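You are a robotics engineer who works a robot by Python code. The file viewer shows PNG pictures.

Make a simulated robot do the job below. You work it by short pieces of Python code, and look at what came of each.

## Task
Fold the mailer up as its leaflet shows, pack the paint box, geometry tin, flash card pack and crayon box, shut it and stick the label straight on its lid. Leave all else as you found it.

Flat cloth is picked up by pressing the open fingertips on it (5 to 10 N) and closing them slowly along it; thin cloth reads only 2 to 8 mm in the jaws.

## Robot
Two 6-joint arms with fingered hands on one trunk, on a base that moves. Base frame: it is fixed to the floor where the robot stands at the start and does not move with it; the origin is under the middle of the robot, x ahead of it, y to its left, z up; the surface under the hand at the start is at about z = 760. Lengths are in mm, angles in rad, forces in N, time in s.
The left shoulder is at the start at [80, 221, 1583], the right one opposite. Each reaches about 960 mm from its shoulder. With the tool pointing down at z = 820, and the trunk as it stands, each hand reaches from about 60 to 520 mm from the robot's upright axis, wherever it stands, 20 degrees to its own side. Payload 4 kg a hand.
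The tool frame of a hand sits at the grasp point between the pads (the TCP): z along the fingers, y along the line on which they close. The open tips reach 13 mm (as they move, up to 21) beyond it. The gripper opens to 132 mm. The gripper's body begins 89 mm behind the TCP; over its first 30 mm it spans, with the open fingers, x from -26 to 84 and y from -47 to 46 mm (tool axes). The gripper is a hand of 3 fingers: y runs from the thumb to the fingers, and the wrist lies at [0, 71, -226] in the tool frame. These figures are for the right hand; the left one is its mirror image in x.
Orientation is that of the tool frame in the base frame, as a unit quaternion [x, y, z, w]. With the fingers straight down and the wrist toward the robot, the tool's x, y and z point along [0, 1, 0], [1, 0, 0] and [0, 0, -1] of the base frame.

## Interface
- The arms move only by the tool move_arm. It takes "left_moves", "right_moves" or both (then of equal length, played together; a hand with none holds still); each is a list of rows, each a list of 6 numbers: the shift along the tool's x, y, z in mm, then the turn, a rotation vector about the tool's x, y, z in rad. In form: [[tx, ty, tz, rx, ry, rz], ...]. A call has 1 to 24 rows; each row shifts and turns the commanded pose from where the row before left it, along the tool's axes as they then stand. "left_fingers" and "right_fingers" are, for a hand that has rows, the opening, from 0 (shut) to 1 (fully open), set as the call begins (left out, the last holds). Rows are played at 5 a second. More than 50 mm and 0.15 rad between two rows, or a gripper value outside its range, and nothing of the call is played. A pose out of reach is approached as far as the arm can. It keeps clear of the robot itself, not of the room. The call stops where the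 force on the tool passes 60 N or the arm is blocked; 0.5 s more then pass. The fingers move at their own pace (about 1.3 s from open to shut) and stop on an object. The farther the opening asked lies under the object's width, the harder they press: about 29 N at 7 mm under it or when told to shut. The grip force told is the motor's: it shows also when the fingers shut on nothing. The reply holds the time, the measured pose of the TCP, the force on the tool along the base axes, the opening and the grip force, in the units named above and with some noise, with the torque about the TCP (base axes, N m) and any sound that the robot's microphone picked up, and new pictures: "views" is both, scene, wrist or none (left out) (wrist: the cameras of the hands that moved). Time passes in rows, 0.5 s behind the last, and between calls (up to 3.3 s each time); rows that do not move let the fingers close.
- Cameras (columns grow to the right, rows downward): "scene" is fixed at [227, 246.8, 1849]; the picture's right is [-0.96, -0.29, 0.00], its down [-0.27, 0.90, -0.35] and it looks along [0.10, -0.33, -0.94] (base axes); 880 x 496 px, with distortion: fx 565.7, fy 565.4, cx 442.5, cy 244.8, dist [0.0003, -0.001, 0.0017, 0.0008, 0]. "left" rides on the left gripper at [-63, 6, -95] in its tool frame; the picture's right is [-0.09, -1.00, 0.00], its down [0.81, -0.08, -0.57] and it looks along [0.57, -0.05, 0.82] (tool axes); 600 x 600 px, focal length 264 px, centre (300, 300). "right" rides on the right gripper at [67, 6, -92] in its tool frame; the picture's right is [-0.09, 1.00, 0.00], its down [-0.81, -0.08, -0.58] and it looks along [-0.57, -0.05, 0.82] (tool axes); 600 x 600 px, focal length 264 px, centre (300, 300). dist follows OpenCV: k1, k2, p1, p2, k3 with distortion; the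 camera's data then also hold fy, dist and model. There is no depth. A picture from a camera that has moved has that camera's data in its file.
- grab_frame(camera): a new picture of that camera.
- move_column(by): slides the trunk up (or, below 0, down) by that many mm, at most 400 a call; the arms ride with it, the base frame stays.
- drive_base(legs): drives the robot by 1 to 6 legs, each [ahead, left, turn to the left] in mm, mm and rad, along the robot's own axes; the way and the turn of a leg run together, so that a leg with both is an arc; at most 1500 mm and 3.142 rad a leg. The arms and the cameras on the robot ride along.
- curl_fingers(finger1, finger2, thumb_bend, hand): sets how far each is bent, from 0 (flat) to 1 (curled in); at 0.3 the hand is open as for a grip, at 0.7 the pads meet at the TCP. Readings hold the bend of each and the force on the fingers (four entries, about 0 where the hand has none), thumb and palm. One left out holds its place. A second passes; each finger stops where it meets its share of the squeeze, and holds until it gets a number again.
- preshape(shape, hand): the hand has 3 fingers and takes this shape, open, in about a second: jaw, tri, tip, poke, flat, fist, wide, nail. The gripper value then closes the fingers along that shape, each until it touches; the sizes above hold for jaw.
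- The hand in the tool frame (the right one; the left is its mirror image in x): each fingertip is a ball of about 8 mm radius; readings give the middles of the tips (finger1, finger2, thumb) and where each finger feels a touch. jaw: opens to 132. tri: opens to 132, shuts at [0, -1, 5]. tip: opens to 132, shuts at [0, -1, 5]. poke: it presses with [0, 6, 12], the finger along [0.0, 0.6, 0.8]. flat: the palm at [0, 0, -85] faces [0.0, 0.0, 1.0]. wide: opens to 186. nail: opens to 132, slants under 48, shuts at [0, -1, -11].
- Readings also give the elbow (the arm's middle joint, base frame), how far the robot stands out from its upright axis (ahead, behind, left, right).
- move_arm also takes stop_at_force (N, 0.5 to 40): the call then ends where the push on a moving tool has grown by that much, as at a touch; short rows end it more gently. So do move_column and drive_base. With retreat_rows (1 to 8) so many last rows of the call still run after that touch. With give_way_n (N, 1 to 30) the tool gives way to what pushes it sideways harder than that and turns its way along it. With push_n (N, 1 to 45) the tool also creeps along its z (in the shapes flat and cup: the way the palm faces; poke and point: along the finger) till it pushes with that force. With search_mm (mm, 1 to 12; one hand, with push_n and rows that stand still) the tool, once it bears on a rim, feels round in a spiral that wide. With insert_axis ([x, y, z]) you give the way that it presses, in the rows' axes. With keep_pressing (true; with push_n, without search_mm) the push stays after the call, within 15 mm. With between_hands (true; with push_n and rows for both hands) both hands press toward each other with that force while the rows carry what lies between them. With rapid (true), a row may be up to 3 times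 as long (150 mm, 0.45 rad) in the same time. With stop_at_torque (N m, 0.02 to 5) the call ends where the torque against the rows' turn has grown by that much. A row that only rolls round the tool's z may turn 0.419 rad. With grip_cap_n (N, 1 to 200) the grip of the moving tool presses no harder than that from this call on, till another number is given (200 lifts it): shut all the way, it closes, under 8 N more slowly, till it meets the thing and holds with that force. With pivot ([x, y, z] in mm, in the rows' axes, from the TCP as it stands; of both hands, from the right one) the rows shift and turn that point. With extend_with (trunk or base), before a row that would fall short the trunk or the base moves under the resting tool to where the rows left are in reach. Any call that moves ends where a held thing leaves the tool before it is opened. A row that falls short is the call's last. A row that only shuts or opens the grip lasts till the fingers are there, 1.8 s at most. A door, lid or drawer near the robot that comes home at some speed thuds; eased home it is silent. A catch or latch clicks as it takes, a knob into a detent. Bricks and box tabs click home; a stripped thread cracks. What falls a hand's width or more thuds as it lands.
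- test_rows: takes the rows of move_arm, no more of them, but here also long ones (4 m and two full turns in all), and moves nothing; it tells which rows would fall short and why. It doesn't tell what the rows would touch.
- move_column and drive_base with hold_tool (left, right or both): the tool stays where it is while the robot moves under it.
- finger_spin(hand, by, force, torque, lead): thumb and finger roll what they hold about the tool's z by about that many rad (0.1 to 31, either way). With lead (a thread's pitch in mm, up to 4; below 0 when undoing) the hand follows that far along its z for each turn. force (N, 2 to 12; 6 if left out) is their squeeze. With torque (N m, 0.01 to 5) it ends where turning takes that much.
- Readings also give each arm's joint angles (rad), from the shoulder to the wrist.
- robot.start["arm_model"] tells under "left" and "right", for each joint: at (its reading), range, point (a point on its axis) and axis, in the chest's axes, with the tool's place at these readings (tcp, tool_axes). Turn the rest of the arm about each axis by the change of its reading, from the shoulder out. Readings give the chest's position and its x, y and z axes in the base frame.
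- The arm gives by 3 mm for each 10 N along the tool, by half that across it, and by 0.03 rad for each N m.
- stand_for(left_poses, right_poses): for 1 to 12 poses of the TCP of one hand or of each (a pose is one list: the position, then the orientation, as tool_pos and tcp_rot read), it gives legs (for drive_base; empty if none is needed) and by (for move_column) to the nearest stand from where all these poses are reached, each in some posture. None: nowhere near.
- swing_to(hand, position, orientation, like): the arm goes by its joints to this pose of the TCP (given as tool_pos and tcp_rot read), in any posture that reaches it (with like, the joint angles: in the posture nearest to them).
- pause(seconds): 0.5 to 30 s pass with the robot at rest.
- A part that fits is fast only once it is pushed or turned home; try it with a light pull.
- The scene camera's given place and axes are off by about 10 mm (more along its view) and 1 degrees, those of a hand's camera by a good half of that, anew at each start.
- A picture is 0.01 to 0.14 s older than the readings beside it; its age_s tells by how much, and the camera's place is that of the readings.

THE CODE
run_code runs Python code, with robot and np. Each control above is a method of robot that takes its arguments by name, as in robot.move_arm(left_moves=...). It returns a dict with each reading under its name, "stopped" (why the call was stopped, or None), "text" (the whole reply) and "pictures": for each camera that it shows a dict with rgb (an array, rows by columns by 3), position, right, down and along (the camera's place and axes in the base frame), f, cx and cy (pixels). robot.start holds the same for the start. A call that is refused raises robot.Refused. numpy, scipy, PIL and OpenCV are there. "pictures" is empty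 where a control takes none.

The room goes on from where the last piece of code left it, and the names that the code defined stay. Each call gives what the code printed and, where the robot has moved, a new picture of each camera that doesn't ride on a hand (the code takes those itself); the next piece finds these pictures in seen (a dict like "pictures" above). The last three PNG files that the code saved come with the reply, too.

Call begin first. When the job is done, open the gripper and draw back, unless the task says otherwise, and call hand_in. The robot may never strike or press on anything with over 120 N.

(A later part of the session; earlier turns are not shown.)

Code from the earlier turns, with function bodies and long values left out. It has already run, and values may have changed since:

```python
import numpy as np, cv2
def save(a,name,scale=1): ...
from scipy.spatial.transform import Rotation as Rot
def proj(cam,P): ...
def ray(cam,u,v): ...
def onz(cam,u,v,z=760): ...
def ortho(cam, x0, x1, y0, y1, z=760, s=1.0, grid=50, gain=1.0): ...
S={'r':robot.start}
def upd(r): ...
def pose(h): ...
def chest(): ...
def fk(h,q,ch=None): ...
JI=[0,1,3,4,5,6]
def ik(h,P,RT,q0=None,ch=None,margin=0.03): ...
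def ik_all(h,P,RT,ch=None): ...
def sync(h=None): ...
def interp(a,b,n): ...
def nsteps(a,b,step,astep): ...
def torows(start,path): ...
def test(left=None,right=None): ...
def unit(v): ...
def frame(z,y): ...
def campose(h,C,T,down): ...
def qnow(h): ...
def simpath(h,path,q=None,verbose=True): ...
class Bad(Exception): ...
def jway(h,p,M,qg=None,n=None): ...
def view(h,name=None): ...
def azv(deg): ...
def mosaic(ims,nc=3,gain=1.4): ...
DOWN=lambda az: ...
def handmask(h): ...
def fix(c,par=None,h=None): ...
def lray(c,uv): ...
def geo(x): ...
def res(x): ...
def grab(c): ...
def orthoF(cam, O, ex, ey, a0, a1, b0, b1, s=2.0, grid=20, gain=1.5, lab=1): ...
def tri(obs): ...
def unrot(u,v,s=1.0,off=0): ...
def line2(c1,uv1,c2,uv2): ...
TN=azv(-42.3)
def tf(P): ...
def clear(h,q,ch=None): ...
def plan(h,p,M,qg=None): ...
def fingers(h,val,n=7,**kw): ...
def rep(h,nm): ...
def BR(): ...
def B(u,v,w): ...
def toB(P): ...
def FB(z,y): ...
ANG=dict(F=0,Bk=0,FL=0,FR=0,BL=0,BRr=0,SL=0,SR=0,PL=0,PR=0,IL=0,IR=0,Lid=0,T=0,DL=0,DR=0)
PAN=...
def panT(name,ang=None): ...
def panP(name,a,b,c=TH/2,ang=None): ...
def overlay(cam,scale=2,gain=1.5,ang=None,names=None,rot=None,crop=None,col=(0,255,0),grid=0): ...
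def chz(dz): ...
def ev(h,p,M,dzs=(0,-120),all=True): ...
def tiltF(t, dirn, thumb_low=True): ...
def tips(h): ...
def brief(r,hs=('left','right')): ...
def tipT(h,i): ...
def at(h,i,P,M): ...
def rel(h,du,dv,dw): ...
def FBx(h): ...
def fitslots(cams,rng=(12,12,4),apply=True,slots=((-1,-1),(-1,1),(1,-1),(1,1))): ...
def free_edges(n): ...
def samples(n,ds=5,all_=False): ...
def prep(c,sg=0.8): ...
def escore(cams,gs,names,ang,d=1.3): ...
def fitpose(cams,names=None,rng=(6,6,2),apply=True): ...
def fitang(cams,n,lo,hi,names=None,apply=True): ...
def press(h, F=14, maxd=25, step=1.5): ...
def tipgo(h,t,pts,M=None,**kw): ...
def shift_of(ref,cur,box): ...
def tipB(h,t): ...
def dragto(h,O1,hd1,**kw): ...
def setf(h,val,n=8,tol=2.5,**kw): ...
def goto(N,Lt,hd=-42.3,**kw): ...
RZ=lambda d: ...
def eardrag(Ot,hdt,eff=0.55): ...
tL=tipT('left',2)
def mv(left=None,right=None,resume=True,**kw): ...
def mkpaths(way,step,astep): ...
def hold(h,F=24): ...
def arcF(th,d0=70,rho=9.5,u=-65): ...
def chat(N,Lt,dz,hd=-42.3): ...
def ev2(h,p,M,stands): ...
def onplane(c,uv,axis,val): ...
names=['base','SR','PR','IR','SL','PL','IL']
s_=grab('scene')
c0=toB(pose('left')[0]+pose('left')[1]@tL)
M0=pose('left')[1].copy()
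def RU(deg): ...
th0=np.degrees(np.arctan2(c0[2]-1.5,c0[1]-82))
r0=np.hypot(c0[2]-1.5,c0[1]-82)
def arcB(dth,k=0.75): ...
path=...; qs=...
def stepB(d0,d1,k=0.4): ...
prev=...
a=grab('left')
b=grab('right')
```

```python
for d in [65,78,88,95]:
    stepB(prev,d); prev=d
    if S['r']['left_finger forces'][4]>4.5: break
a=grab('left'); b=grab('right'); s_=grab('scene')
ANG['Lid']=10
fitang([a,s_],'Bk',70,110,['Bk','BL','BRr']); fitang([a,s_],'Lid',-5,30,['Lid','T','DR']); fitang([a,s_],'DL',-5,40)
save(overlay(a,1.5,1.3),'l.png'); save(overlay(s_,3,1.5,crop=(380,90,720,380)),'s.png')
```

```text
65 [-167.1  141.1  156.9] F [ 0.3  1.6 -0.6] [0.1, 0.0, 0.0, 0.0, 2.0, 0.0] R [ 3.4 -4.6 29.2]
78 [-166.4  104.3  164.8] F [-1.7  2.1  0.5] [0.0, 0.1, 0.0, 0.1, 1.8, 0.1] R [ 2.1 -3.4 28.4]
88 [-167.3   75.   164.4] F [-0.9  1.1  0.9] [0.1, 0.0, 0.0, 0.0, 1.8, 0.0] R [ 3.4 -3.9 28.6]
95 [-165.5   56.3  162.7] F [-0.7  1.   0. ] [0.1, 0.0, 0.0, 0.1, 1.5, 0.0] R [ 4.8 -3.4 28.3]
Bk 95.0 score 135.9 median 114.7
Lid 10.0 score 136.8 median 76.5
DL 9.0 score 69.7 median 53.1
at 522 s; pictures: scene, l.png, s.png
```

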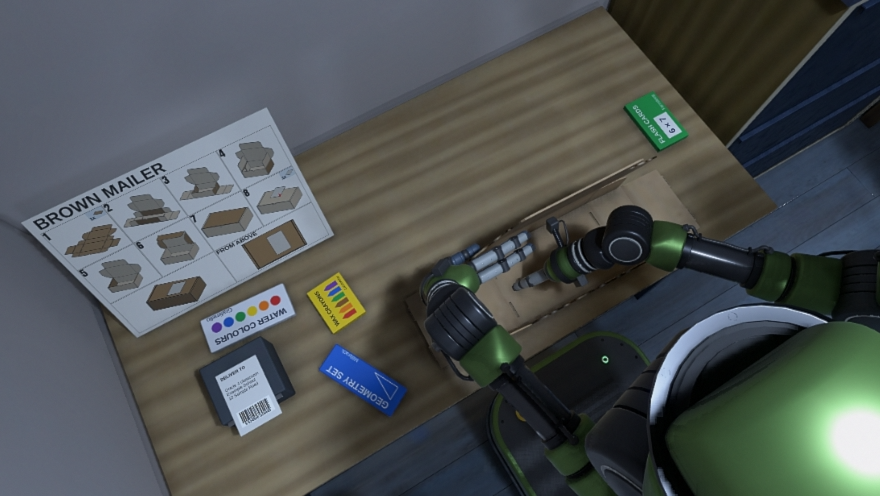

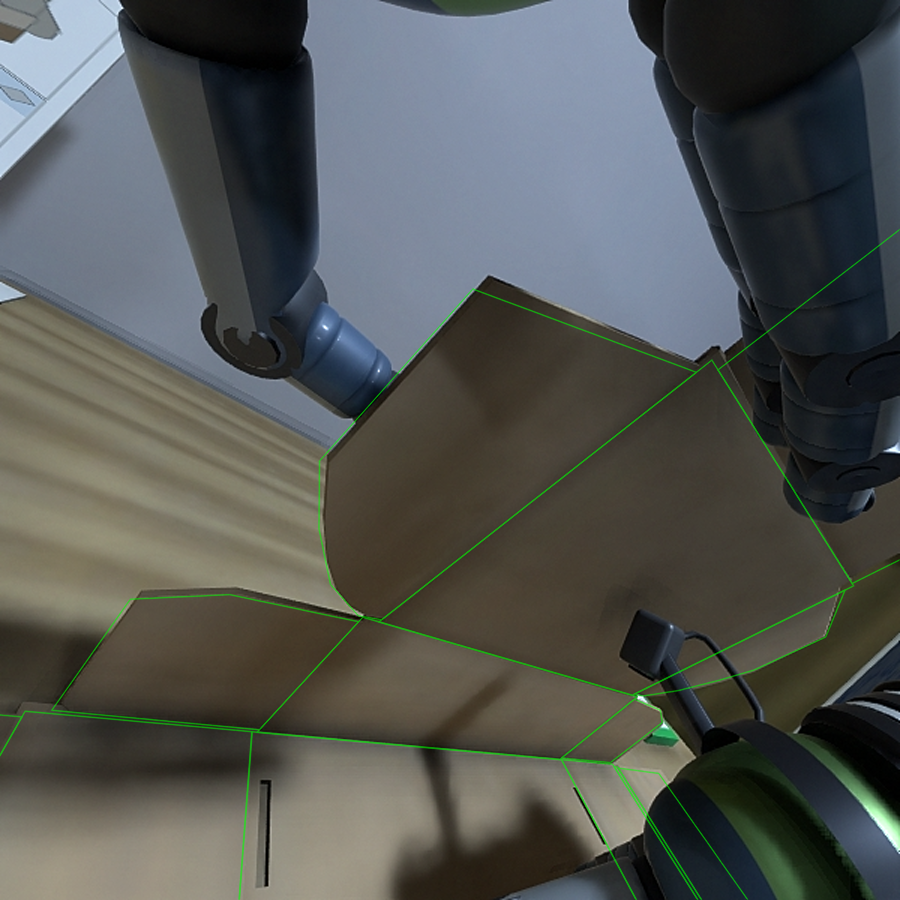

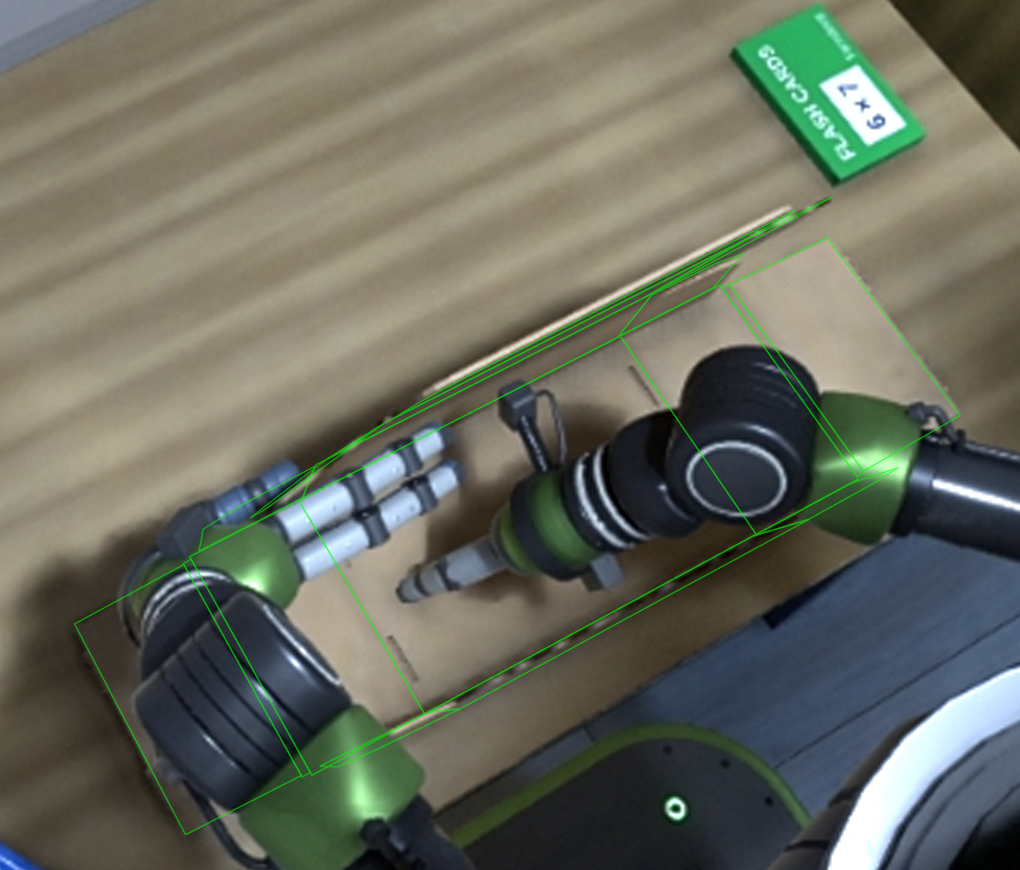

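```python
a95=a
for d in [75,60,50]:
    stepB(prev,d); prev=d
a=grab('left'); s_=grab('scene')
fitang([a,s_],'Bk',40,90,['Bk','BL','BRr']); fitang([a,s_],'Lid',-10,30,['Lid','T','DR']); fitang([a,s_],'DL',-5,40); fitang([a,s_],'T',-15,15)
save(overlay(a,1.5,1.3),'l.png')
def intool(c,uv,x,h='left'):
    p,M=pose(h); d=ray(c,*uv)@M; o=(c['position']-p)@M; t=(x-o[0])/d[0]; return (o+t*d).round(0)
for nm,uv,x in [('th tip',(437,443),0),('th DIP',(386,403),0),('th PIP',(268,318),0),('th MCP',(215,60),0),('th .3 tip',(222,428),0),('th .3 DIP',(210,393),0),('th .3 PIP',(180,295),0),('th .3 MCP',(195,70),0),('f .3 tip',(715,505),-12),('f .3 DIP',(755,470),-12),('f .3 PIP',(800,365),-12),('f .3 MCP',(780,90),-12),('f shut tip',(492,487),-12),('f shut DIP',(555,470),-12),('f shut PIP',(660,385),-12),('f shut MCP',(760,70),-12)]:
    print(nm,intool(a,unrot(*uv,1.5),x))
```

```text
75 [-167.9  113.   163.2] F [-0.1  1.5  0.9] [0.1, 0.0, 0.0, 0.1, 0.6, 0.0] R [ 3.4 -3.7 27.4]
60 [-167.3  154.1  150.9] F [ 0.6  1.3 -0.2] [0.1, 0.0, 0.1, 0.1, 0.2, 0.0] R [ 3.1 -4.7 29. ]
50 [-168.1  178.8  136.7] F [0.7 1.  0.9] [0.0, 0.0, 0.0, 0.1, 0.2, 0.0] R [ 4.2 -3.7 28.9]
Bk 57.0 score 77.2 median 44.6
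Lid 3.5 score 132.7 median 43.0
DL 3.0 score 71.7 median 55.1
T -1.5 score 80.7 median 62.7
th tip [ 0. -4.  0.]
th DIP [  0. -17. -16.]
th PIP [  0. -39. -41.]
th MCP [  0. -30. -81.]
th .3 tip [  0. -71.   1.]
th .3 DIP [  0. -66. -15.]
th .3 PIP [  0. -56. -46.]
th .3 MCP [  0. -33. -80.]
f .3 tip [-12.  72.   2.]
f .3 DIP [-12.  72. -16.]
f .3 PIP [-12.  60. -47.]
f .3 MCP [-12.  35. -82.]
f shut tip [-12.  13.   2.]
f shut DIP [-12.  28.  -9.]
f shut PIP [-12.  40. -40.]
f shut MCP [-12.  32. -83.]
at 528 s; pictures: scene, l.png
```

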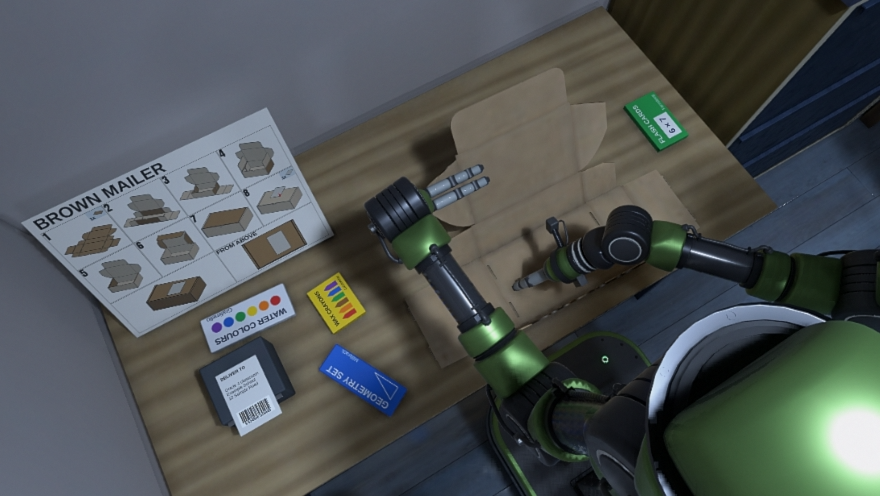

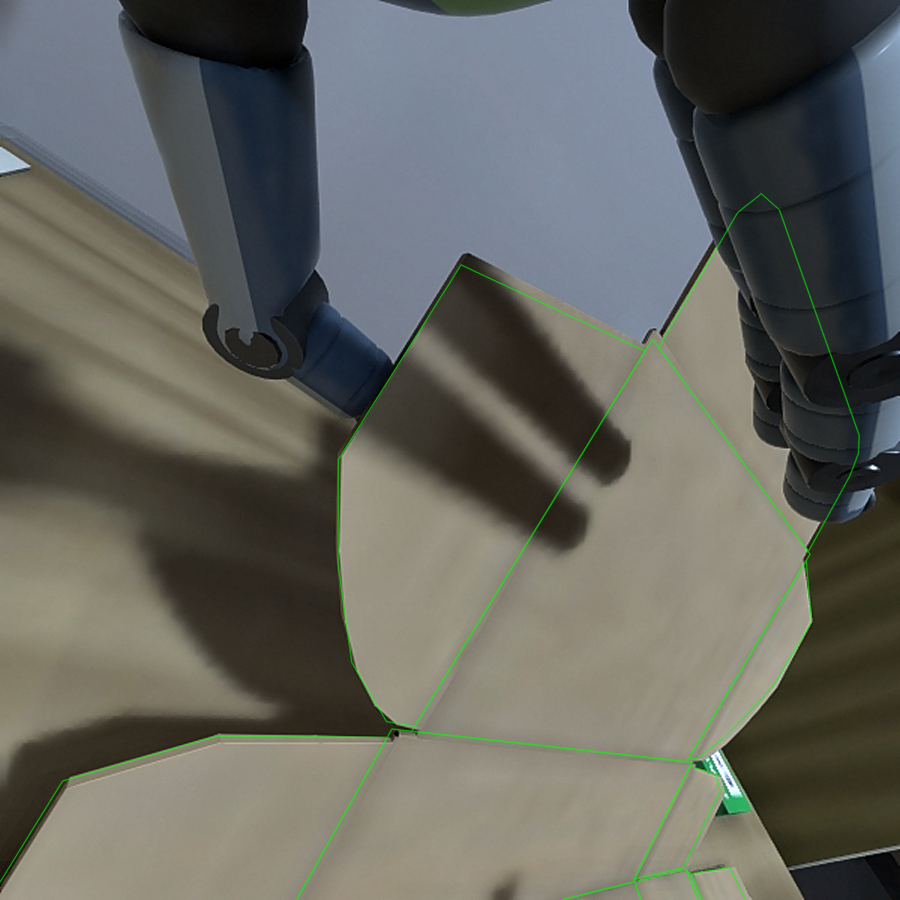

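```python
def chain(tip,sg):
    # joints from the tip position (y,z), sg=+1 fingers, -1 thumb
    y,z=tip[1]*sg,tip[2]; mcp=np.array([25.,-102]); L1,L2=65,56
    t=np.array([y,z]); d=t-mcp; D=min(np.linalg.norm(d),L1+L2-0.5); a0=np.arctan2(d[0],d[1]); a1=np.arccos(np.clip((L1**2+D**2-L2**2)/(2*L1*D),-1,1))
    pip=mcp+L1*np.array([np.sin(a0+a1),np.cos(a0+a1)])
    out=[]
    for k in np.linspace(0,1,5): q=mcp+k*(pip-mcp); out.append(([tip[0],q[0]*sg,q[1]],13))
    for k in np.linspace(0.2,1,5): q=pip+k*(t-pip); out.append(([tip[0],q[0]*sg,q[1]],11-3*k))
    return out
def handsph(h,tipsT=None):
    tipsT=S['r'][h+'_fingertips'] if tipsT is None else tipsT
    sx=1 if h=='right' else -1; sp=[];nm=[]
    for i,t in enumerate(tipsT):
        c=chain(np.array(t,float),1 if i<2 else -1); sp+=c; nm+=[('f1','f2','th')[i]+'_%d'%k for k in range(len(c))]
    for p_,r_,n_ in [([0,20,-112],28,'palm'),([0,-20,-112],28,'palm'),([0,0,-135],40,'body'),([0,20,-165],40,'body2'),([0,45,-195],42,'neck'),([0,71,-226],55,'wrist'),([sx*68,6,-98],18,'cam'),([sx*50,6,-125],14,'cambr'),([-sx*48,0,-135],16,'bracket')]:
        sp.append((p_,r_)); nm.append(n_)
    return np.array([s_[0] for s_ in sp],float),np.array([s_[1] for s_ in sp],float),nm
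def pdist(n,X,ang):
    R_,t=panT(n,ang); Y=(toB(X)-t)@R_; poly=np.array(PAN[n][3],np.float32)
    dd=np.array([max(0,-cv2.pointPolygonTest(poly,(float(y[0]),float(y[1])),True)) for y in Y])
    return np.hypot(dd,np.maximum(0,np.abs(Y[:,2]-1)-1.3))
def coll(h,p,M,ang=None,tipsT=None,q=None,skip=(),names=None,top=3):
    ang=ANG if ang is None else ang
    C,Rr,nm=handsph(h,tipsT); X=p+C@M.T
    if q is not None:
        pts=fk(h,q)[2]; ax=unit(np.cross(pts[5]-pts[4],pts[6]-pts[5])+1e-6)
        ex=[pts[5]+(pts[4]-pts[5])*k for k in (0.3,0.55,0.8,1.0)]+[pts[5]+ax*25,pts[5]-ax*25]
        X=np.vstack([X,ex]); Rr=np.r_[Rr,[48,38,38,48,46,46]]; nm=nm+['fore']*4+['wh']*2
    res=[]
    for n in (names or PAN):
        d=pdist(n,X,ang)-Rr
        for k in np.argsort(d)[:6]:
            if any(nm[k].startswith(s_) for s_ in skip): continue
            res.append((round(float(d[k])),n,nm[k])); break
    zt=X[:,2]-759-Rr; ok=(X[:,:2]@TN[:2]>55-Rr)
    for k in np.argsort(np.where(ok,zt,1e3))[:6]:
        if not any(nm[k].startswith(s_) for s_ in skip): res.append((round(float(zt[k])),'table',nm[k])); break
    return sorted(res)[:top]
AO=dict(ANG,Bk=125,Lid=10,DL=9,F=80)
ups=['Bk','Lid','T','DL','DR','BL','BRr','F','FL','FR']
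print('holder')
for uc,vc,tl,sgn in [(215,-20,0,False),(215,-20,10,False),(215,-30,10,False),(205,-30,15,False),(215,-20,10,True)]:
    M=tiltF(tl,(-1,0),sgn); p=B(uc,vc,15); q,e,_=ik('right',p,M,qnow('right') if not sgn else [0,0,0,1.5,-0.5,-1.5,-1.5])
    print(uc,vc,tl,sgn,coll('right',p,M,AO,q=q,names=ups),q[JI].round(2),round(e),clear('right',q))
print('pusher')
for tl in (60,68,75):
  for rho in (10,25,40):
    out=[]
    for bk,th in ((57,54),(90,94),(125,130)):
        M=RU(rho*(bk/125))@tiltF(tl,(1,0)); p,_=at('left',tL,B(-167,82+165*np.cos(np.radians(th)),165*np.sin(np.radians(th))),M)
        q,e,_=ik('left',p,M); el=((fk('left',q)[2][3]-chest()[0])@chest()[1])[:2].round()
        out.append((coll('left',p,M,dict(AO,Bk=bk,Lid=10 if bk>60 else 3),q=q,names=ups,skip=('th',),top=1),round(e),el.tolist(),round(q[5],2)))
    print(tl,rho,out)
```

```text
holder
215 -20 0 False [(-24, 'DR', 'palm'), (2, 'table', 'f2_9'), (38, 'Lid', 'th_4')] [ 0.27 -0.32  1.8   0.68 -1.64  1.35] 0 (np.float64(71.00045590890113), 'table4')
215 -20 10 False [(-11, 'table', 'f2_9'), (-4, 'DR', 'palm'), (40, 'Lid', 'th_4')] [ 0.41 -0.28  1.72  0.82 -1.75  1.24] 0 (np.float64(69.32971951425156), 'table4')
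215 -30 10 False [(-11, 'table', 'f2_9'), (-4, 'DR', 'palm'), (44, 'Lid', 'th_4')] [ 0.42 -0.3   1.74  0.81 -1.76  1.23] 0 (np.float64(69.32971949038438), 'table4')
205 -30 15 False [(-17, 'table', 'f2_9'), (-4, 'DR', 'palm'), (39, 'Lid', 'th_4')] [ 0.45 -0.29  1.7   0.89 -1.79  1.21] 0 (np.float64(67.25290325943888), 'table4')
215 -20 10 True [(-10, 'table', 'th_9'), (-4, 'DR', 'palm'), (32, 'BRr', 'f2_4')] [-0.13 -0.32  1.83 -0.51 -1.61 -1.38] 0 (np.float64(69.32972084881624), 'table4')
pusher
60 10 [([(24, 'Lid', 'f2_9')], 0, [205.0, 245.0], np.float64(-1.67)), ([(3, 'T', 'f1_9')], 0, [97.0, 226.0], np.float64(-1.8)), ([(36, 'Lid', 'f1_9')], 0, [5.0, 190.0], np.float64(-1.68))]
60 25 [([(33, 'Lid', 'f2_9')], 0, [184.0, 242.0], np.float64(-1.58)), ([(1, 'T', 'f2_9')], 0, [66.0, 217.0], np.float64(-1.63)), ([(13, 'T', 'f1_9')], 0, [-28.0, 165.0], np.float64(-1.44))]
60 40 [([(42, 'Lid', 'f2_9')], 0, [163.0, 239.0], np.float64(-1.48)), ([(11, 'T', 'f2_9')], 0, [36.0, 206.0], np.float64(-1.44)), ([(3, 'T', 'f1_9')], 0, [-45.0, 137.0], np.float64(-1.24))]
68 10 [([(30, 'DL', 'f2_3')], 0, [213.0, 253.0], np.float64(-1.66)), ([(16, 'T', 'f1_9')], 0, [105.0, 230.0], np.float64(-1.8)), ([(44, 'Lid', 'f1_9')], 0, [21.0, 192.0], np.float64(-1.72))]
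68 25 [([(30, 'DL', 'f2_3')], 0, [194.0, 250.0], np.float64(-1.57)), ([(15, 'T', 'f2_9')], 0, [79.0, 221.0], np.float64(-1.65)), ([(23, 'T', 'f1_9')], 0, [-4.0, 170.0], np.float64(-1.53))]
68 40 [([(48, 'Lid', 'f2_9')], 0, [177.0, 247.0], np.float64(-1.48)), ([(22, 'T', 'f2_9')], 0, [55.0, 211.0], np.float64(-1.49)), ([(16, 'T', 'f1_9')], 0, [-18.0, 148.0], np.float64(-1.38))]
75 10 [([(31, 'DL', 'f2_3')], 0, [222.0, 261.0], np.float64(-1.64)), ([(29, 'T', 'f1_9')], 0, [113.0, 234.0], np.float64(-1.81)), ([(52, 'Lid', 'f1_9')], 0, [35.0, 196.0], np.float64(-1.76))]
75 25 [([(31, 'DL', 'f2_3')], 0, [206.0, 258.0], np.float64(-1.57)), ([(27, 'T', 'f2_9')], 0, [92.0, 226.0], np.float64(-1.67)), ([(34, 'T', 'f1_9')], 0, [15.0, 179.0], np.float64(-1.6))]
75 40 [([(33, 'DL', 'f2_3')], 0, [191.0, 255.0], np.float64(-1.49)), ([(33, 'T', 'f2_9')], 0, [72.0, 218.0], np.float64(-1.54)), ([(29, 'T', 'f1_9')], 0, [3.0, 162.0], np.float64(-1.48))]
at 528 s; pictures: none, as the robot has not moved
```

```python
best=[]
for psi in (30,45,60):
  for uc in (225,235,245):
    for vc in (-15,0):
        yv=np.array([np.cos(np.radians(psi)),-np.sin(np.radians(psi)),0]); M=FB([0,0,-1],yv); p=B(uc,vc,15)
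        tp=np.array([toB(p+M@np.array(t)) for t in S['r']['right_fingertips']])
        if tp[:,0].max()>296 or np.abs(tp[:,1]).max()>74: continue
        q,e,_=ik('right',p,M)
        print(psi,uc,vc,coll('right',p,M,AO,q=q,names=ups,skip=('f1_9','f2_9','th_9','f1_8','f2_8','th_8'),top=2),q[JI].round(2),round(e))
```

```text
45 225 0 [(-9, 'BRr', 'th_6'), (-9, 'DR', 'bracket')] [ 0.25 -0.4   1.86  0.64 -1.11  1.98] 0
60 225 0 [(-9, 'BRr', 'th_7'), (-1, 'DR', 'bracket')] [ 0.19 -0.43  1.88  0.51 -0.93  2.28] 0
60 235 0 [(-9, 'BRr', 'th_7'), (-1, 'DR', 'bracket')] [ 0.24 -0.43  1.88  0.53 -0.95  2.23] 0
60 245 0 [(-3, 'BRr', 'th_7'), (3, 'DR', 'bracket')] [ 0.28 -0.42  1.87  0.56 -0.98  2.19] 0
at 528 s; pictures: none, as the robot has not moved
```

```python
for half in (58,68):
 tT_=[[12,half,5],[-12,half,5],[0,-half,4]]
 for psi in (70,80,90):
  for uc in (255,265,275):
    for vc in (-14,-4):
        yv=np.array([np.cos(np.radians(psi)),-np.sin(np.radians(psi)),0]); M=FB([0,0,-1],yv); p=B(uc,vc,15)
        tp=np.array([toB(p+M@np.array(t)) for t in tT_])
        if tp[:,0].max()>294 or np.abs(tp[:,1]).max()>74: continue
        q,e,_=ik('right',p,M)
        print(half,psi,uc,vc,coll('right',p,M,AO,tipsT=tT_,q=q,names=ups,skip=('f1_9','f2_9','th_9','f1_8','f2_8','th_8'),top=2),q[JI].round(2),round(e))
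```

```text
58 70 255 -14 [(5, 'DR', 'bracket'), (18, 'BRr', 'th_4')] [ 0.3  -0.47  1.9   0.48 -0.88  2.35] 0
58 70 255 -4 [(9, 'DR', 'bracket'), (20, 'BRr', 'th_6')] [ 0.29 -0.45  1.89  0.47 -0.89  2.36] 0
58 80 255 -14 [(7, 'DR', 'bracket'), (29, 'BRr', 'th_4')] [ 0.24 -0.49  1.91  0.32 -0.79  2.63] 0
58 80 255 -4 [(12, 'DR', 'bracket'), (30, 'BRr', 'th_6')] [ 0.23 -0.46  1.9   0.31 -0.79  2.64] 0
58 80 265 -14 [(15, 'DR', 'bracket'), (38, 'BRr', 'th_4')] [ 0.29 -0.48  1.91  0.36 -0.81  2.56] 0
58 80 265 -4 [(19, 'DR', 'bracket'), (40, 'BRr', 'th_4')] [ 0.28 -0.46  1.89  0.35 -0.81  2.58] 0
58 90 255 -14 [(11, 'DR', 'bracket'), (28, 'FR', 'f2_4')] [ 0.18 -0.5   1.92  0.12 -0.73  2.96] 0
58 90 255 -4 [(17, 'DR', 'bracket'), (32, 'FR', 'f2_4')] [ 0.17 -0.47  1.9   0.11 -0.74  2.97] 0
58 90 265 -14 [(18, 'DR', 'bracket'), (38, 'FR', 'f2_4')] [ 0.23 -0.49  1.91  0.17 -0.74  2.88] 0
58 90 265 -4 [(23, 'DR', 'bracket'), (41, 'FR', 'f2_4')] [ 0.22 -0.47  1.9   0.16 -0.75  2.9 ] 0
58 90 275 -14 [(26, 'DR', 'bracket'), (47, 'FR', 'f2_4')] [ 0.28 -0.49  1.91  0.21 -0.75  2.81] 0
58 90 275 -4 [(30, 'DR', 'bracket'), (50, 'FR', 'f2_4')] [ 0.27 -0.46  1.9   0.2  -0.76  2.83] 0
68 70 255 -4 [(9, 'DR', 'bracket'), (19, 'BRr', 'th_6')] [ 0.29 -0.45  1.89  0.47 -0.89  2.36] 0
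68 80 255 -4 [(12, 'DR', 'bracket'), (30, 'BRr', 'th_7')] [ 0.23 -0.46  1.9   0.31 -0.79  2.64] 0
68 80 265 -4 [(19, 'DR', 'bracket'), (40, 'BRr', 'th_6')] [ 0.28 -0.46  1.89  0.35 -0.81  2.58] 0
68 90 255 -4 [(17, 'DR', 'bracket'), (32, 'FR', 'f2_4')] [ 0.17 -0.47  1.9   0.11 -0.74  2.97] 0
68 90 265 -4 [(23, 'DR', 'bracket'), (41, 'FR', 'f2_4')] [ 0.22 -0.47  1.9   0.16 -0.75  2.9 ] 0
68 90 275 -4 [(30, 'DR', 'bracket'), (50, 'FR', 'f2_4')] [ 0.27 -0.46  1.9   0.2  -0.76  2.83] 0
at 528 s; pictures: none, as the robot has not moved
```

```python
tL=tipT('left',2); cB=toB(pose('left')[0]+pose('left')[1]@tL); print(tL,cB)
sync('left')
tipgo('left',tL,[cB+np.array([2,0,0])],RU(8)@tiltF(73,(1,0)),step=5,astep=0.04)
mv(right=[rel('right',0,0,15)],step=4,quiet=True)
mv(right=[B(0,-20,130)],step=25,quiet=True)
psi=80; MS=FB([0,0,-1],[np.cos(np.radians(psi)),-np.sin(np.radians(psi)),0])
mv(right=[B(200,-10,135),(B(265,-2,110),MS)],rf=0.88,step=30,quiet=True)
a=grab('left'); b=grab('right'); s_=grab('scene')
fitpose([b,s_],names,rng=(6,6,2))
mv(right=[(B(265,-2,24),MS)],step=20,quiet=True,still=2)
press('right',8); hold('right',38); print(tips('right'))
save(np.hstack([overlay(a,1.5,1.3),overlay(b,1.5,1.1)]),'l.png')
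```

```text
[ 0.3 -7.5  1.3] [-166.20018072  177.04179573  141.56105136]
l tip [-162.7  178.9  141.5] F [-0.1  0.7 -0.6] [0.0, 0.0, 0.0, 0.0, 0.3, 0.0] | other F [ 2.9 -3.6 28.7]
RESYNC right 10.3 0.019
r B [200.4  -9.3 134. ] err [-64.6  -7.3  24. ] F [ 0.7 -0.1  0.8] open 116.2 ff [0.0, 0.0, 0.0, 0.1, 0.1, 0.0] q [ 0.26 -0.47  2.24  0.74 -1.67  1.37]
  >> ["right hand out of reach, approached as far as the arm can: row 8 (row 8: the arm would meet the robot's body; short by 5.0 mm and 0.122 rad)"]
Traceback (most recent call last):
  File "code87", line 8, in <module>
    mv(right=[B(200,-10,135),(B(265,-2,110),MS)],rf=0.88,step=30,quiet=True)
    ~~^^^^^^^^^^^^^^^^^^^^^^^^^^^^^^^^^^^^^^^^^^^^^^^^^^^^^^^^^^^^^^^^^^^^^^
  File "code68", line 5, in mv
    r=_mv2(left=left,right=right,**kw)
  File "code62", line 11, in mv
    r=_mv(left=left,right=right,**kw)
  File "code7", line 38, in mv
    if bad: raise Bad('reach')
            ^^^^^^^^^^^^^^^^^^
Bad: reach
at 537 s; pictures: scene
```

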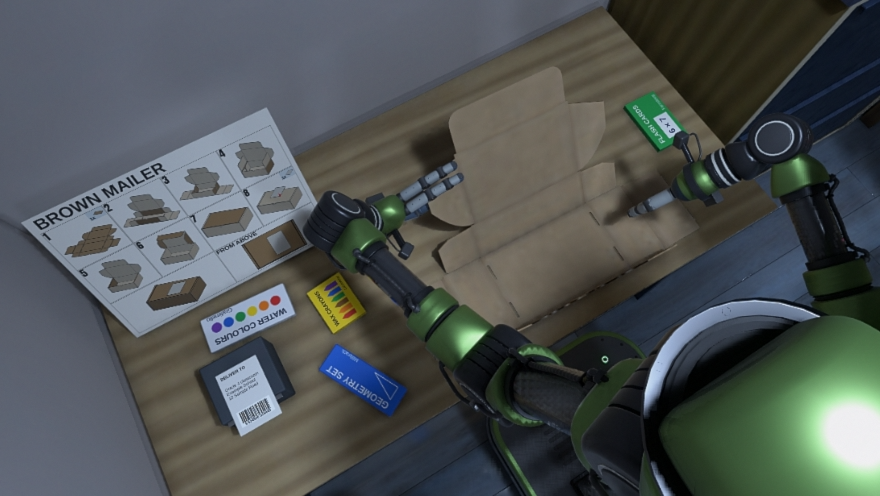

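```python
goto(-232,-30,hold_tool='both')
print(toB(pose('left')[0]+pose('left')[1]@tL))
r=test(right=[(B(265,-2,110),MS),B(265,-2,15)])
if 'fall short' not in r['text']:
    mv(right=[(B(265,-2,110),MS)],step=30,quiet=True)
    a=grab('left'); b=grab('right'); s_=grab('scene')
    fitpose([b,s_],names,rng=(6,6,2))
    mv(right=[(B(265,-2,24),MS)],step=20,quiet=True,still=2)
    press('right',8); hold('right',38); print(tips('right'))
    save(np.hstack([overlay(a,1.5,1.3),overlay(b,1.5,1.1)]),'l.png')
```

```text
l B [-163.2  177.3  147.1] err [0. 0. 0.] F [-0.5  0.1 -1.5] open 86.8 ff [0.0, 0.0, 0.0, 0.0, 0.2, 0.0] q [ 0.24  0.44  1.03  0.59 -1.53 -1.94]
r B [201.1 -12.  134.8] err [0. 0. 0.] F [-0.4 -0.3  0.5] open 116.2 ff [0.0, 0.1, 0.1, 0.0, 0.1, 0.1] q [ 0.2  -0.31  2.13  0.73 -1.67  1.45]
[-189.7, 128.2, -0.74] [-227.  -33.]
[-164.15626624  178.63533044  139.65363673]
every row is in reach
right fingertips at the last pose, as now bent (base frame): [[-135.0, -312.0, 768.0], [-121.0, -293.0, 768.0], [-20.0, -380.0, 770.0]]
pose fit [ 0.66 -2.62  1.13] [ 113.9 -154.2  759. ] -44.42
press right [ 2.652e+02 -1.000e-01  1.670e+01] [ 0.5 -2.4  6.8] [2.0, 1.6, 0.1, 0.0, 3.6, 0.0]
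r B [264.1   4.7  15. ] err [0. 0. 0.] F [-0.  -3.3 36.1] open 115.3 ff [9.0, 10.3, 0.1, 0.0, 17.2, 0.0] q [ 0.22 -0.3   1.78  0.29 -0.84  2.68]
[[287.  -62.3  10.7]
 [264.  -65.7  10.6]
 [253.5  68.   11.6]]
at 548 s; pictures: scene, l.png
```

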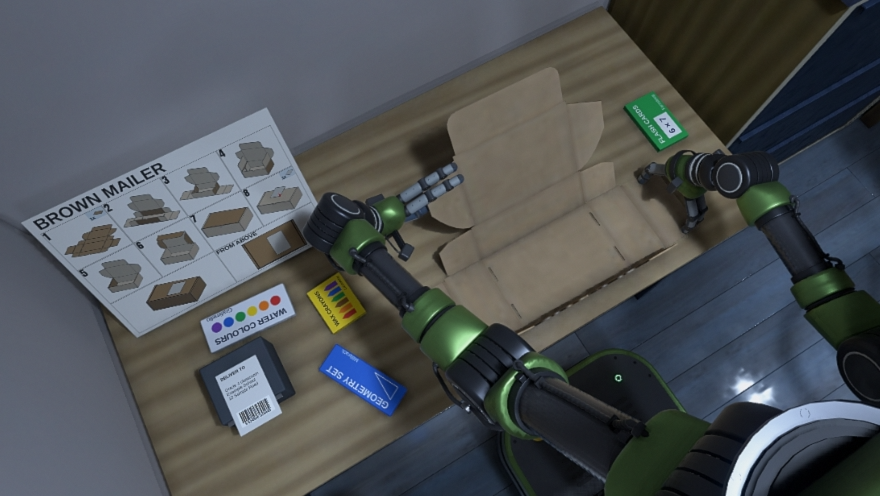

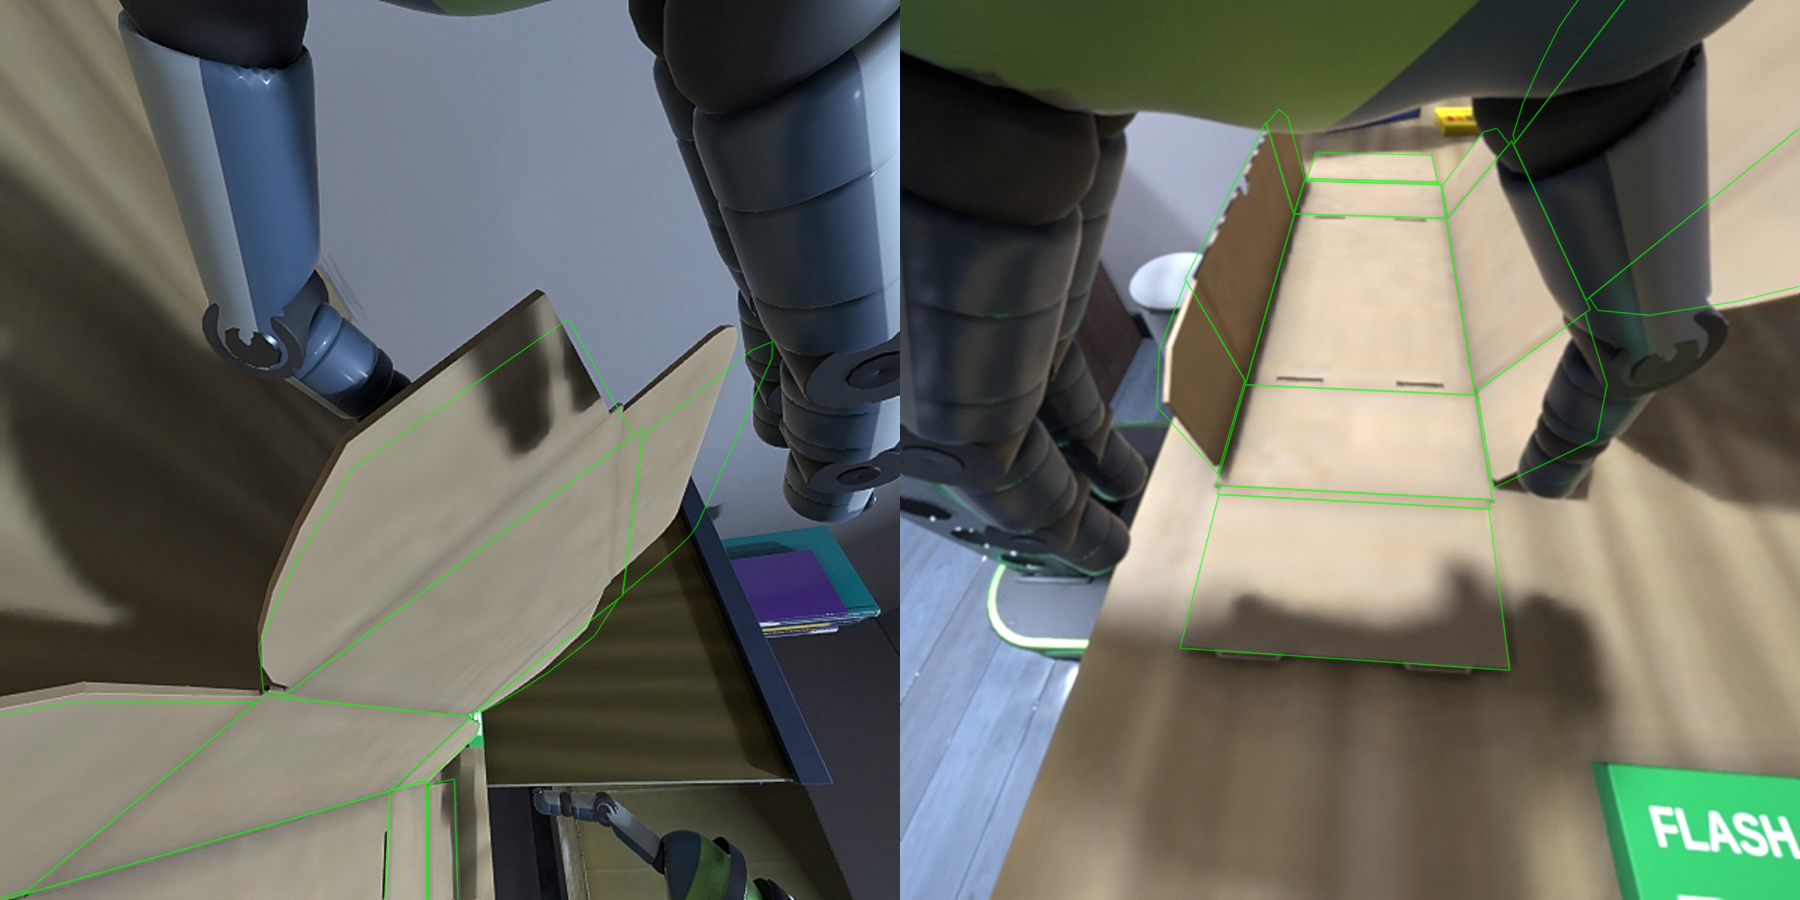

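```python
sync('left')
c0=toB(pose('left')[0]+pose('left')[1]@tL); M0=pose('left')[1].copy()
th0=np.degrees(np.arctan2(c0[2]-1.5,c0[1]-82)); r0=np.hypot(c0[2]-1.5,c0[1]-82); print(c0,th0,r0)
def arcB(dth,k=0.05):
    rr=r0-9*np.radians(dth)*(1-k)-dth*0.03; t=np.radians(th0+dth)
    return at('left',tL,B(c0[0],82+rr*np.cos(t),1.5+rr*np.sin(t)),RU(k*dth)@M0)
r=test(left=[arcB(d) for d in range(10,81,10)])
prev=0
if 'fall short' not in r['text']:
  for d in [15,30,45,58,68]:
    stepB(prev,d,0.05); prev=d
    if S['r']['left_finger forces'][4]>4.5: break
a=grab('left'); b=grab('right'); s_=grab('scene')
ANG['Lid']=10
fitpose([b,s_],names,rng=(6,6,3))
fitang([a,s_,b],'Bk',90,135,['Bk','BL','BRr']); fitang([a,s_],'Lid',-5,30,['Lid','T','DR']); fitang([a,s_],'DL',-5,40)
save(np.hstack([overlay(a,1.5,1.3),overlay(b,1.5,1.1)]),'l.png')
```

```text
[-161.68119386  182.9226179   141.65872873] 54.24386929376389 172.71318433201108
every row is in reach
left fingertips at the last pose, as now bent (base frame): [[167.0, -12.0, 968.0], [183.0, -30.0, 973.0], [205.0, -20.0, 874.0]]
15 [-161.5  144.   159.6] F [ 0.2  0.9 -0.9] [0.1, 0.1, 0.0, 0.1, 0.5, 0.0] R [ 1.5 -3.2 37.1]
30 [-161.2   98.8  167.1] F [0.1 0.8 0.6] [0.0, 0.1, 0.1, 0.0, 0.9, 0.0] R [-0.2 -3.5 37. ]
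45 [-161.1   55.9  164. ] F [-0.3  0.6  0.8] [0.0, 0.0, 0.0, 0.0, 1.2, 0.0] R [ 0.4 -2.1 36.6]
58 [-159.    20.2  151.3] F [-0.1  0.7  0.4] [0.0, 0.0, 0.1, 0.0, 1.3, 0.0] R [-0.2 -2.9 35.6]
68 [-160.2   -1.6  136.5] F [0.3 1.4 1.1] [0.0, 0.0, 0.0, 0.1, 1.3, 0.0] R [-0.  -3.3 36. ]
pose fit [ 0.47 -0.3   0.11] [ 113.3 -154.4  759. ] -44.31
Bk 119.5 score 175.3 median 137.0
Lid 7.0 score 159.4 median 92.3
DL 6.5 score 65.0 median 48.1
at 558 s; pictures: scene, l.png
```

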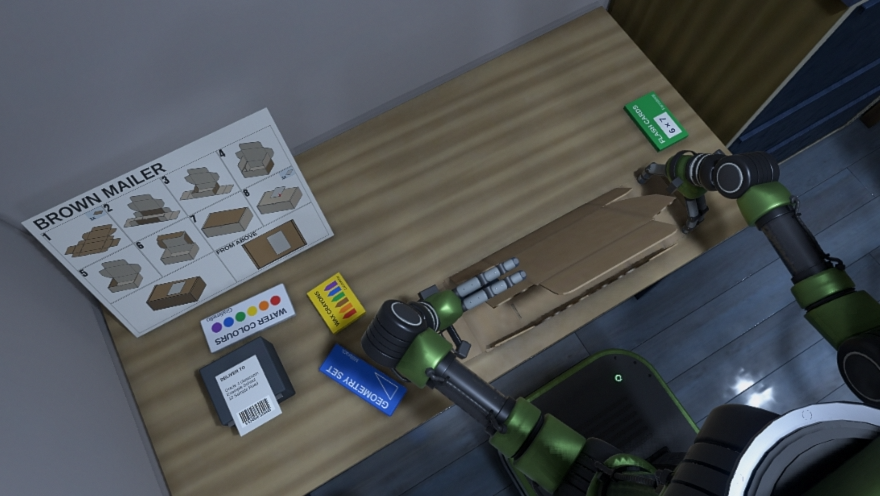

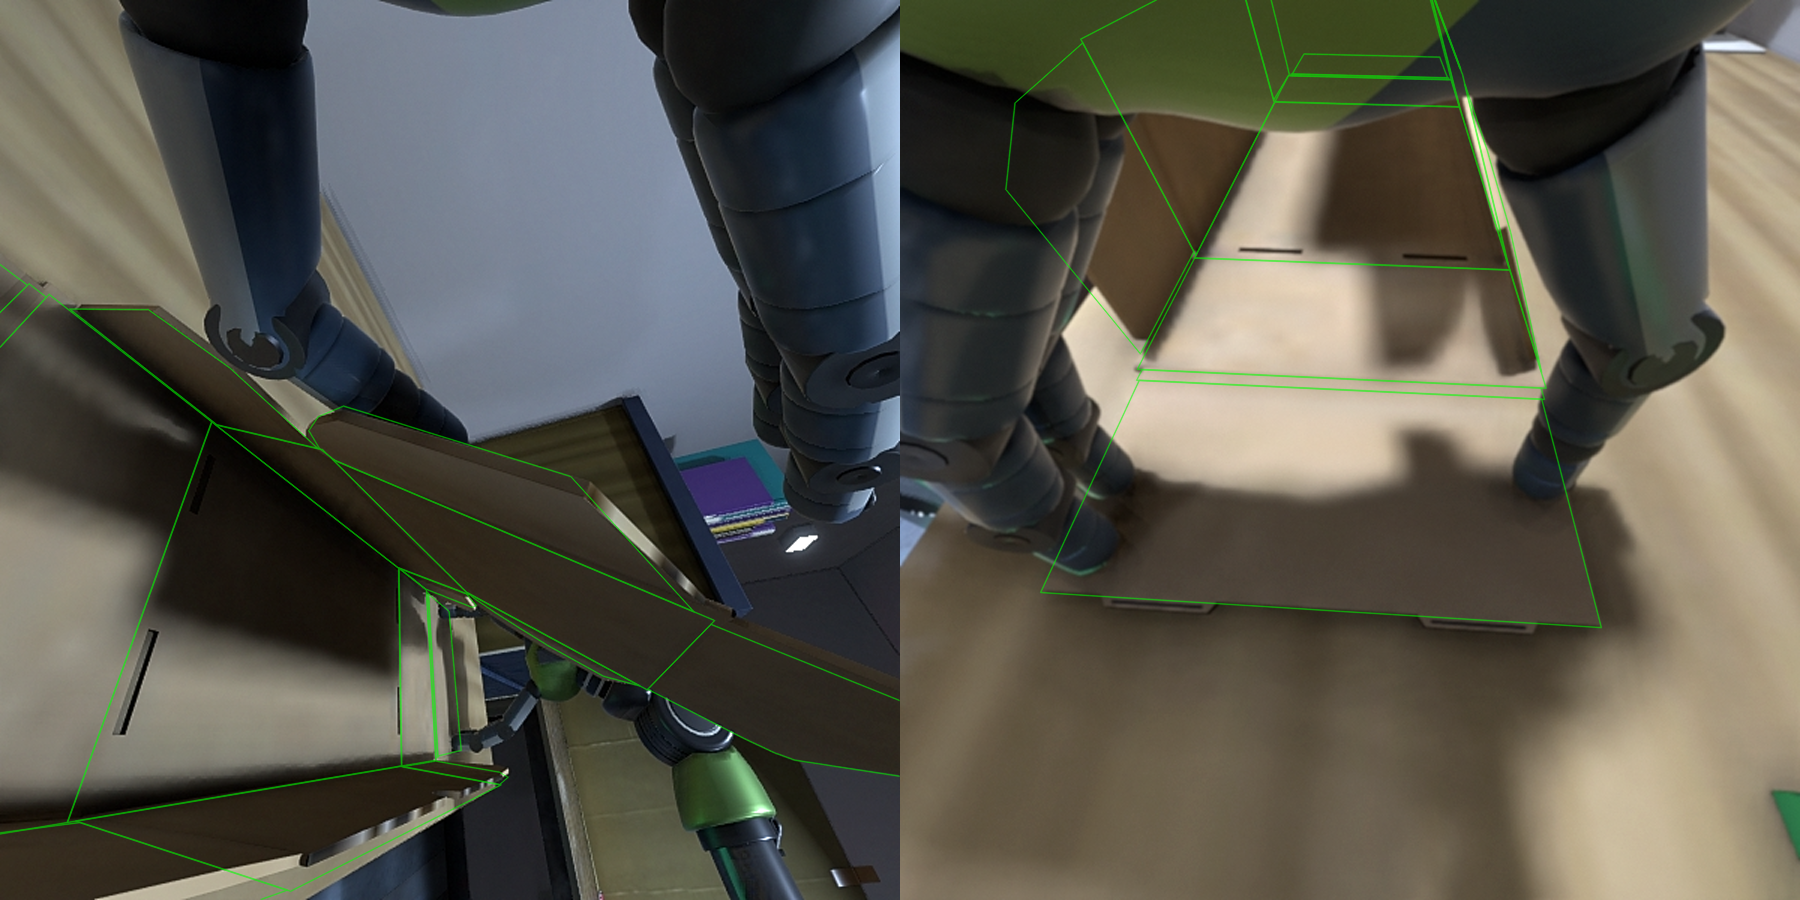

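```python
stepB(prev,72,0.05); prev=72
for d in [55,40,28,20]:
    stepB(prev,d,0.05); prev=d
a=grab('left'); b=grab('right'); s_=grab('scene'); ANG['Lid']=3
fitang([a,s_,b],'Bk',70,110,['Bk','BL','BRr']); fitang([a,s_],'Lid',-8,20,['Lid','T','DR']); fitang([a,s_],'DL',-5,30);fitang([a,s_,b],'F',65,100,['F','FL','FR'])
save(np.hstack([overlay(a,1.5,1.3),overlay(b,1.5,1.1)]),'l.png')
```

```text
72 [-160.   -12.1  129.7] F [-0.4  1.6  1.5] [0.0, 0.0, 0.0, 0.0, 1.4, 0.1] R [-0.  -3.3 34.7]
55 [-159.9   28.7  155.1] F [-0.6  0.9  0.7] [0.0, 0.1, 0.0, 0.1, 0.4, 0.0] R [ 0.4 -3.  36.2]
40 [-161.8   70.3  165.5] F [-0.6  0.5  0.2] [0.1, 0.0, 0.1, 0.0, 0.2, 0.0] R [ 0.3 -2.7 35.7]
28 [-161.9  104.5  168.3] F [-0.8  0.2 -0.6] [0.0, 0.0, 0.1, 0.0, 0.0, 0.0] R [ 0.5 -4.1 36. ]
20 [-161.2  127.   164. ] F [-0.7  0.6 -0.1] [0.0, 0.0, 0.0, 0.0, 0.1, 0.0] R [ 2.2 -3.6 36.2]
Bk 86.0 score 108.8 median 92.2
Lid 2.0 score 158.3 median 58.3
DL 1.5 score 63.2 median 30.2
F 81.5 score 142.1 median 92.0
at 565 s; pictures: scene, l.png
```

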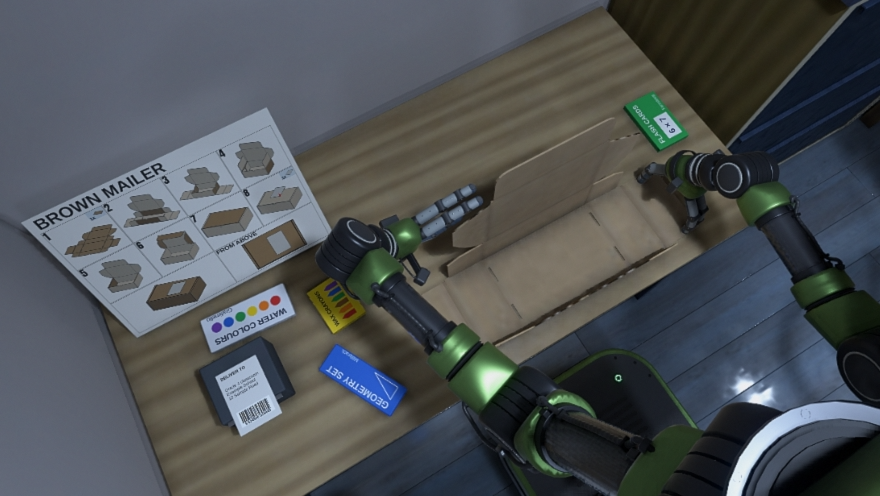

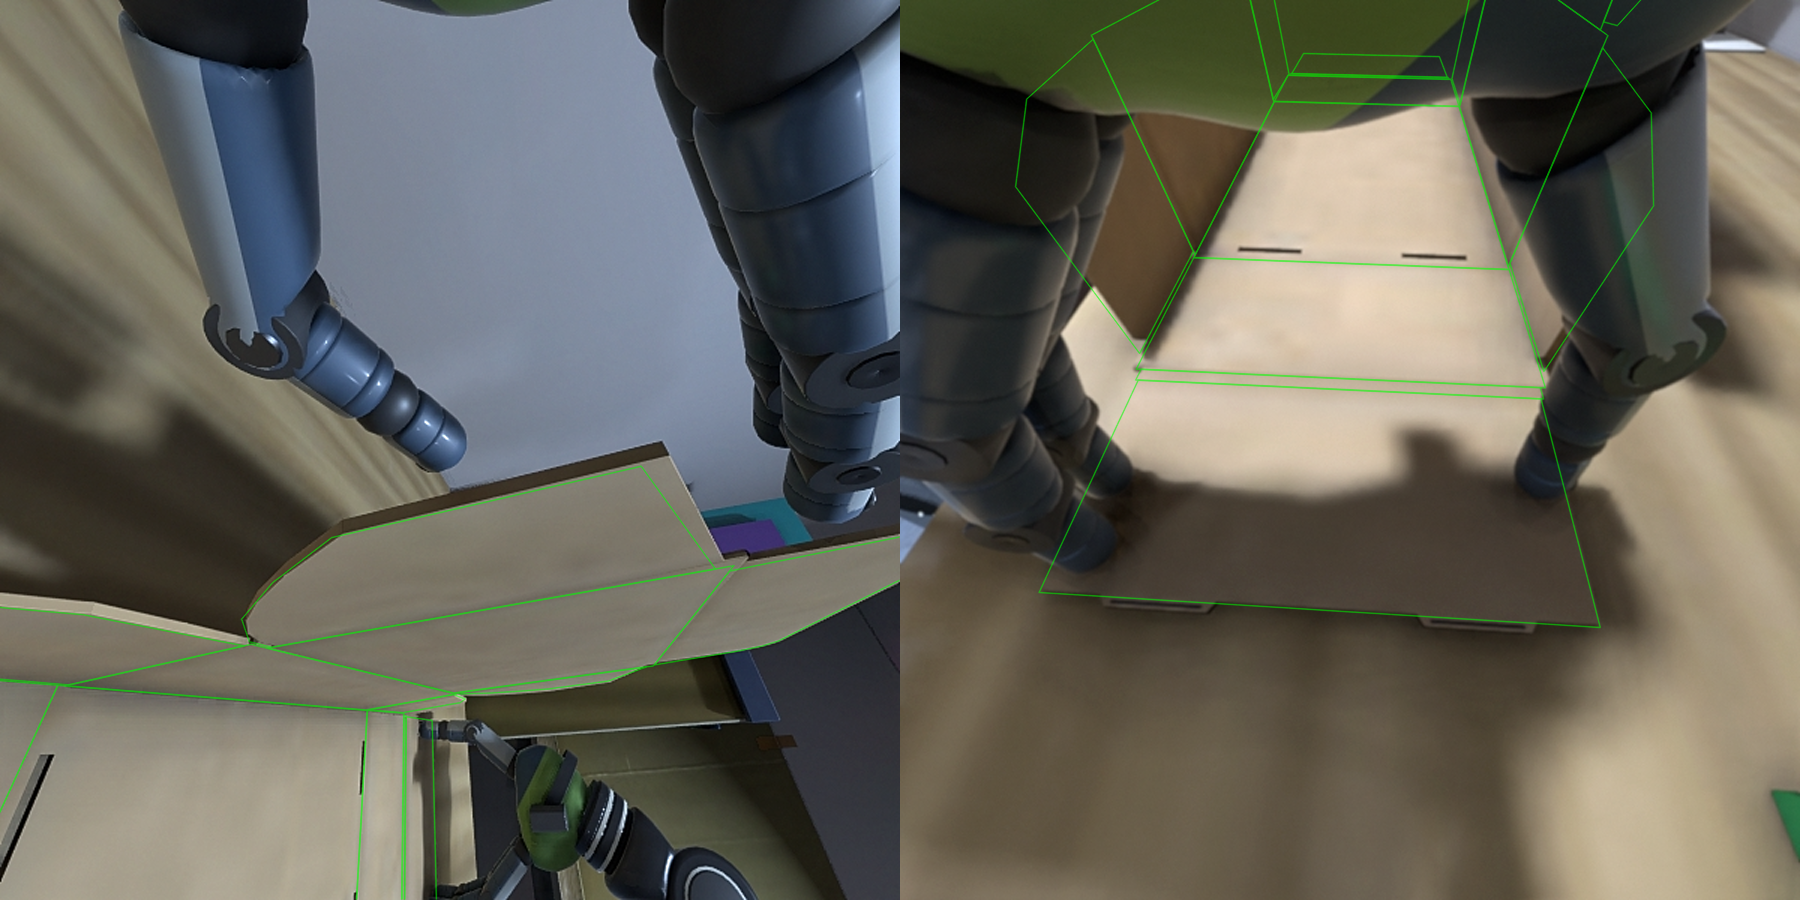

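```python
def angs(cams,spec):
    for n,lo,hi,nm in spec: fitang(cams,n,lo,hi,nm)
s1=grab('scene'); a1=grab('left')
upd(robot.pause(seconds=30))
s2=grab('scene'); a2=grab('left')
for c in ([a1,s1],[a2,s2]):
    fitang(c,'Bk',75,100,['Bk','BL','BRr','Lid','T','DR','DL'],False); fitang(c,'F',65,100,['F','FL','FR'],False)
d=np.abs(a1['rgb'].astype(float)-a2['rgb']).mean(2)
save(np.hstack([np.rot90(np.clip(d*6,0,255),2),np.clip(np.abs(s1['rgb'].astype(float)-s2['rgb']).mean(2)*6,0,255)[100:400,400:700].repeat(2,0).repeat(2,1)]),'d.png')
```

```text
Bk 86.0 score 304.0 median 146.7
F 81.5 score 115.9 median 68.2
Bk 86.0 score 304.1 median 147.4
F 81.5 score 115.0 median 67.3
at 595 s; pictures: scene, d.png
```

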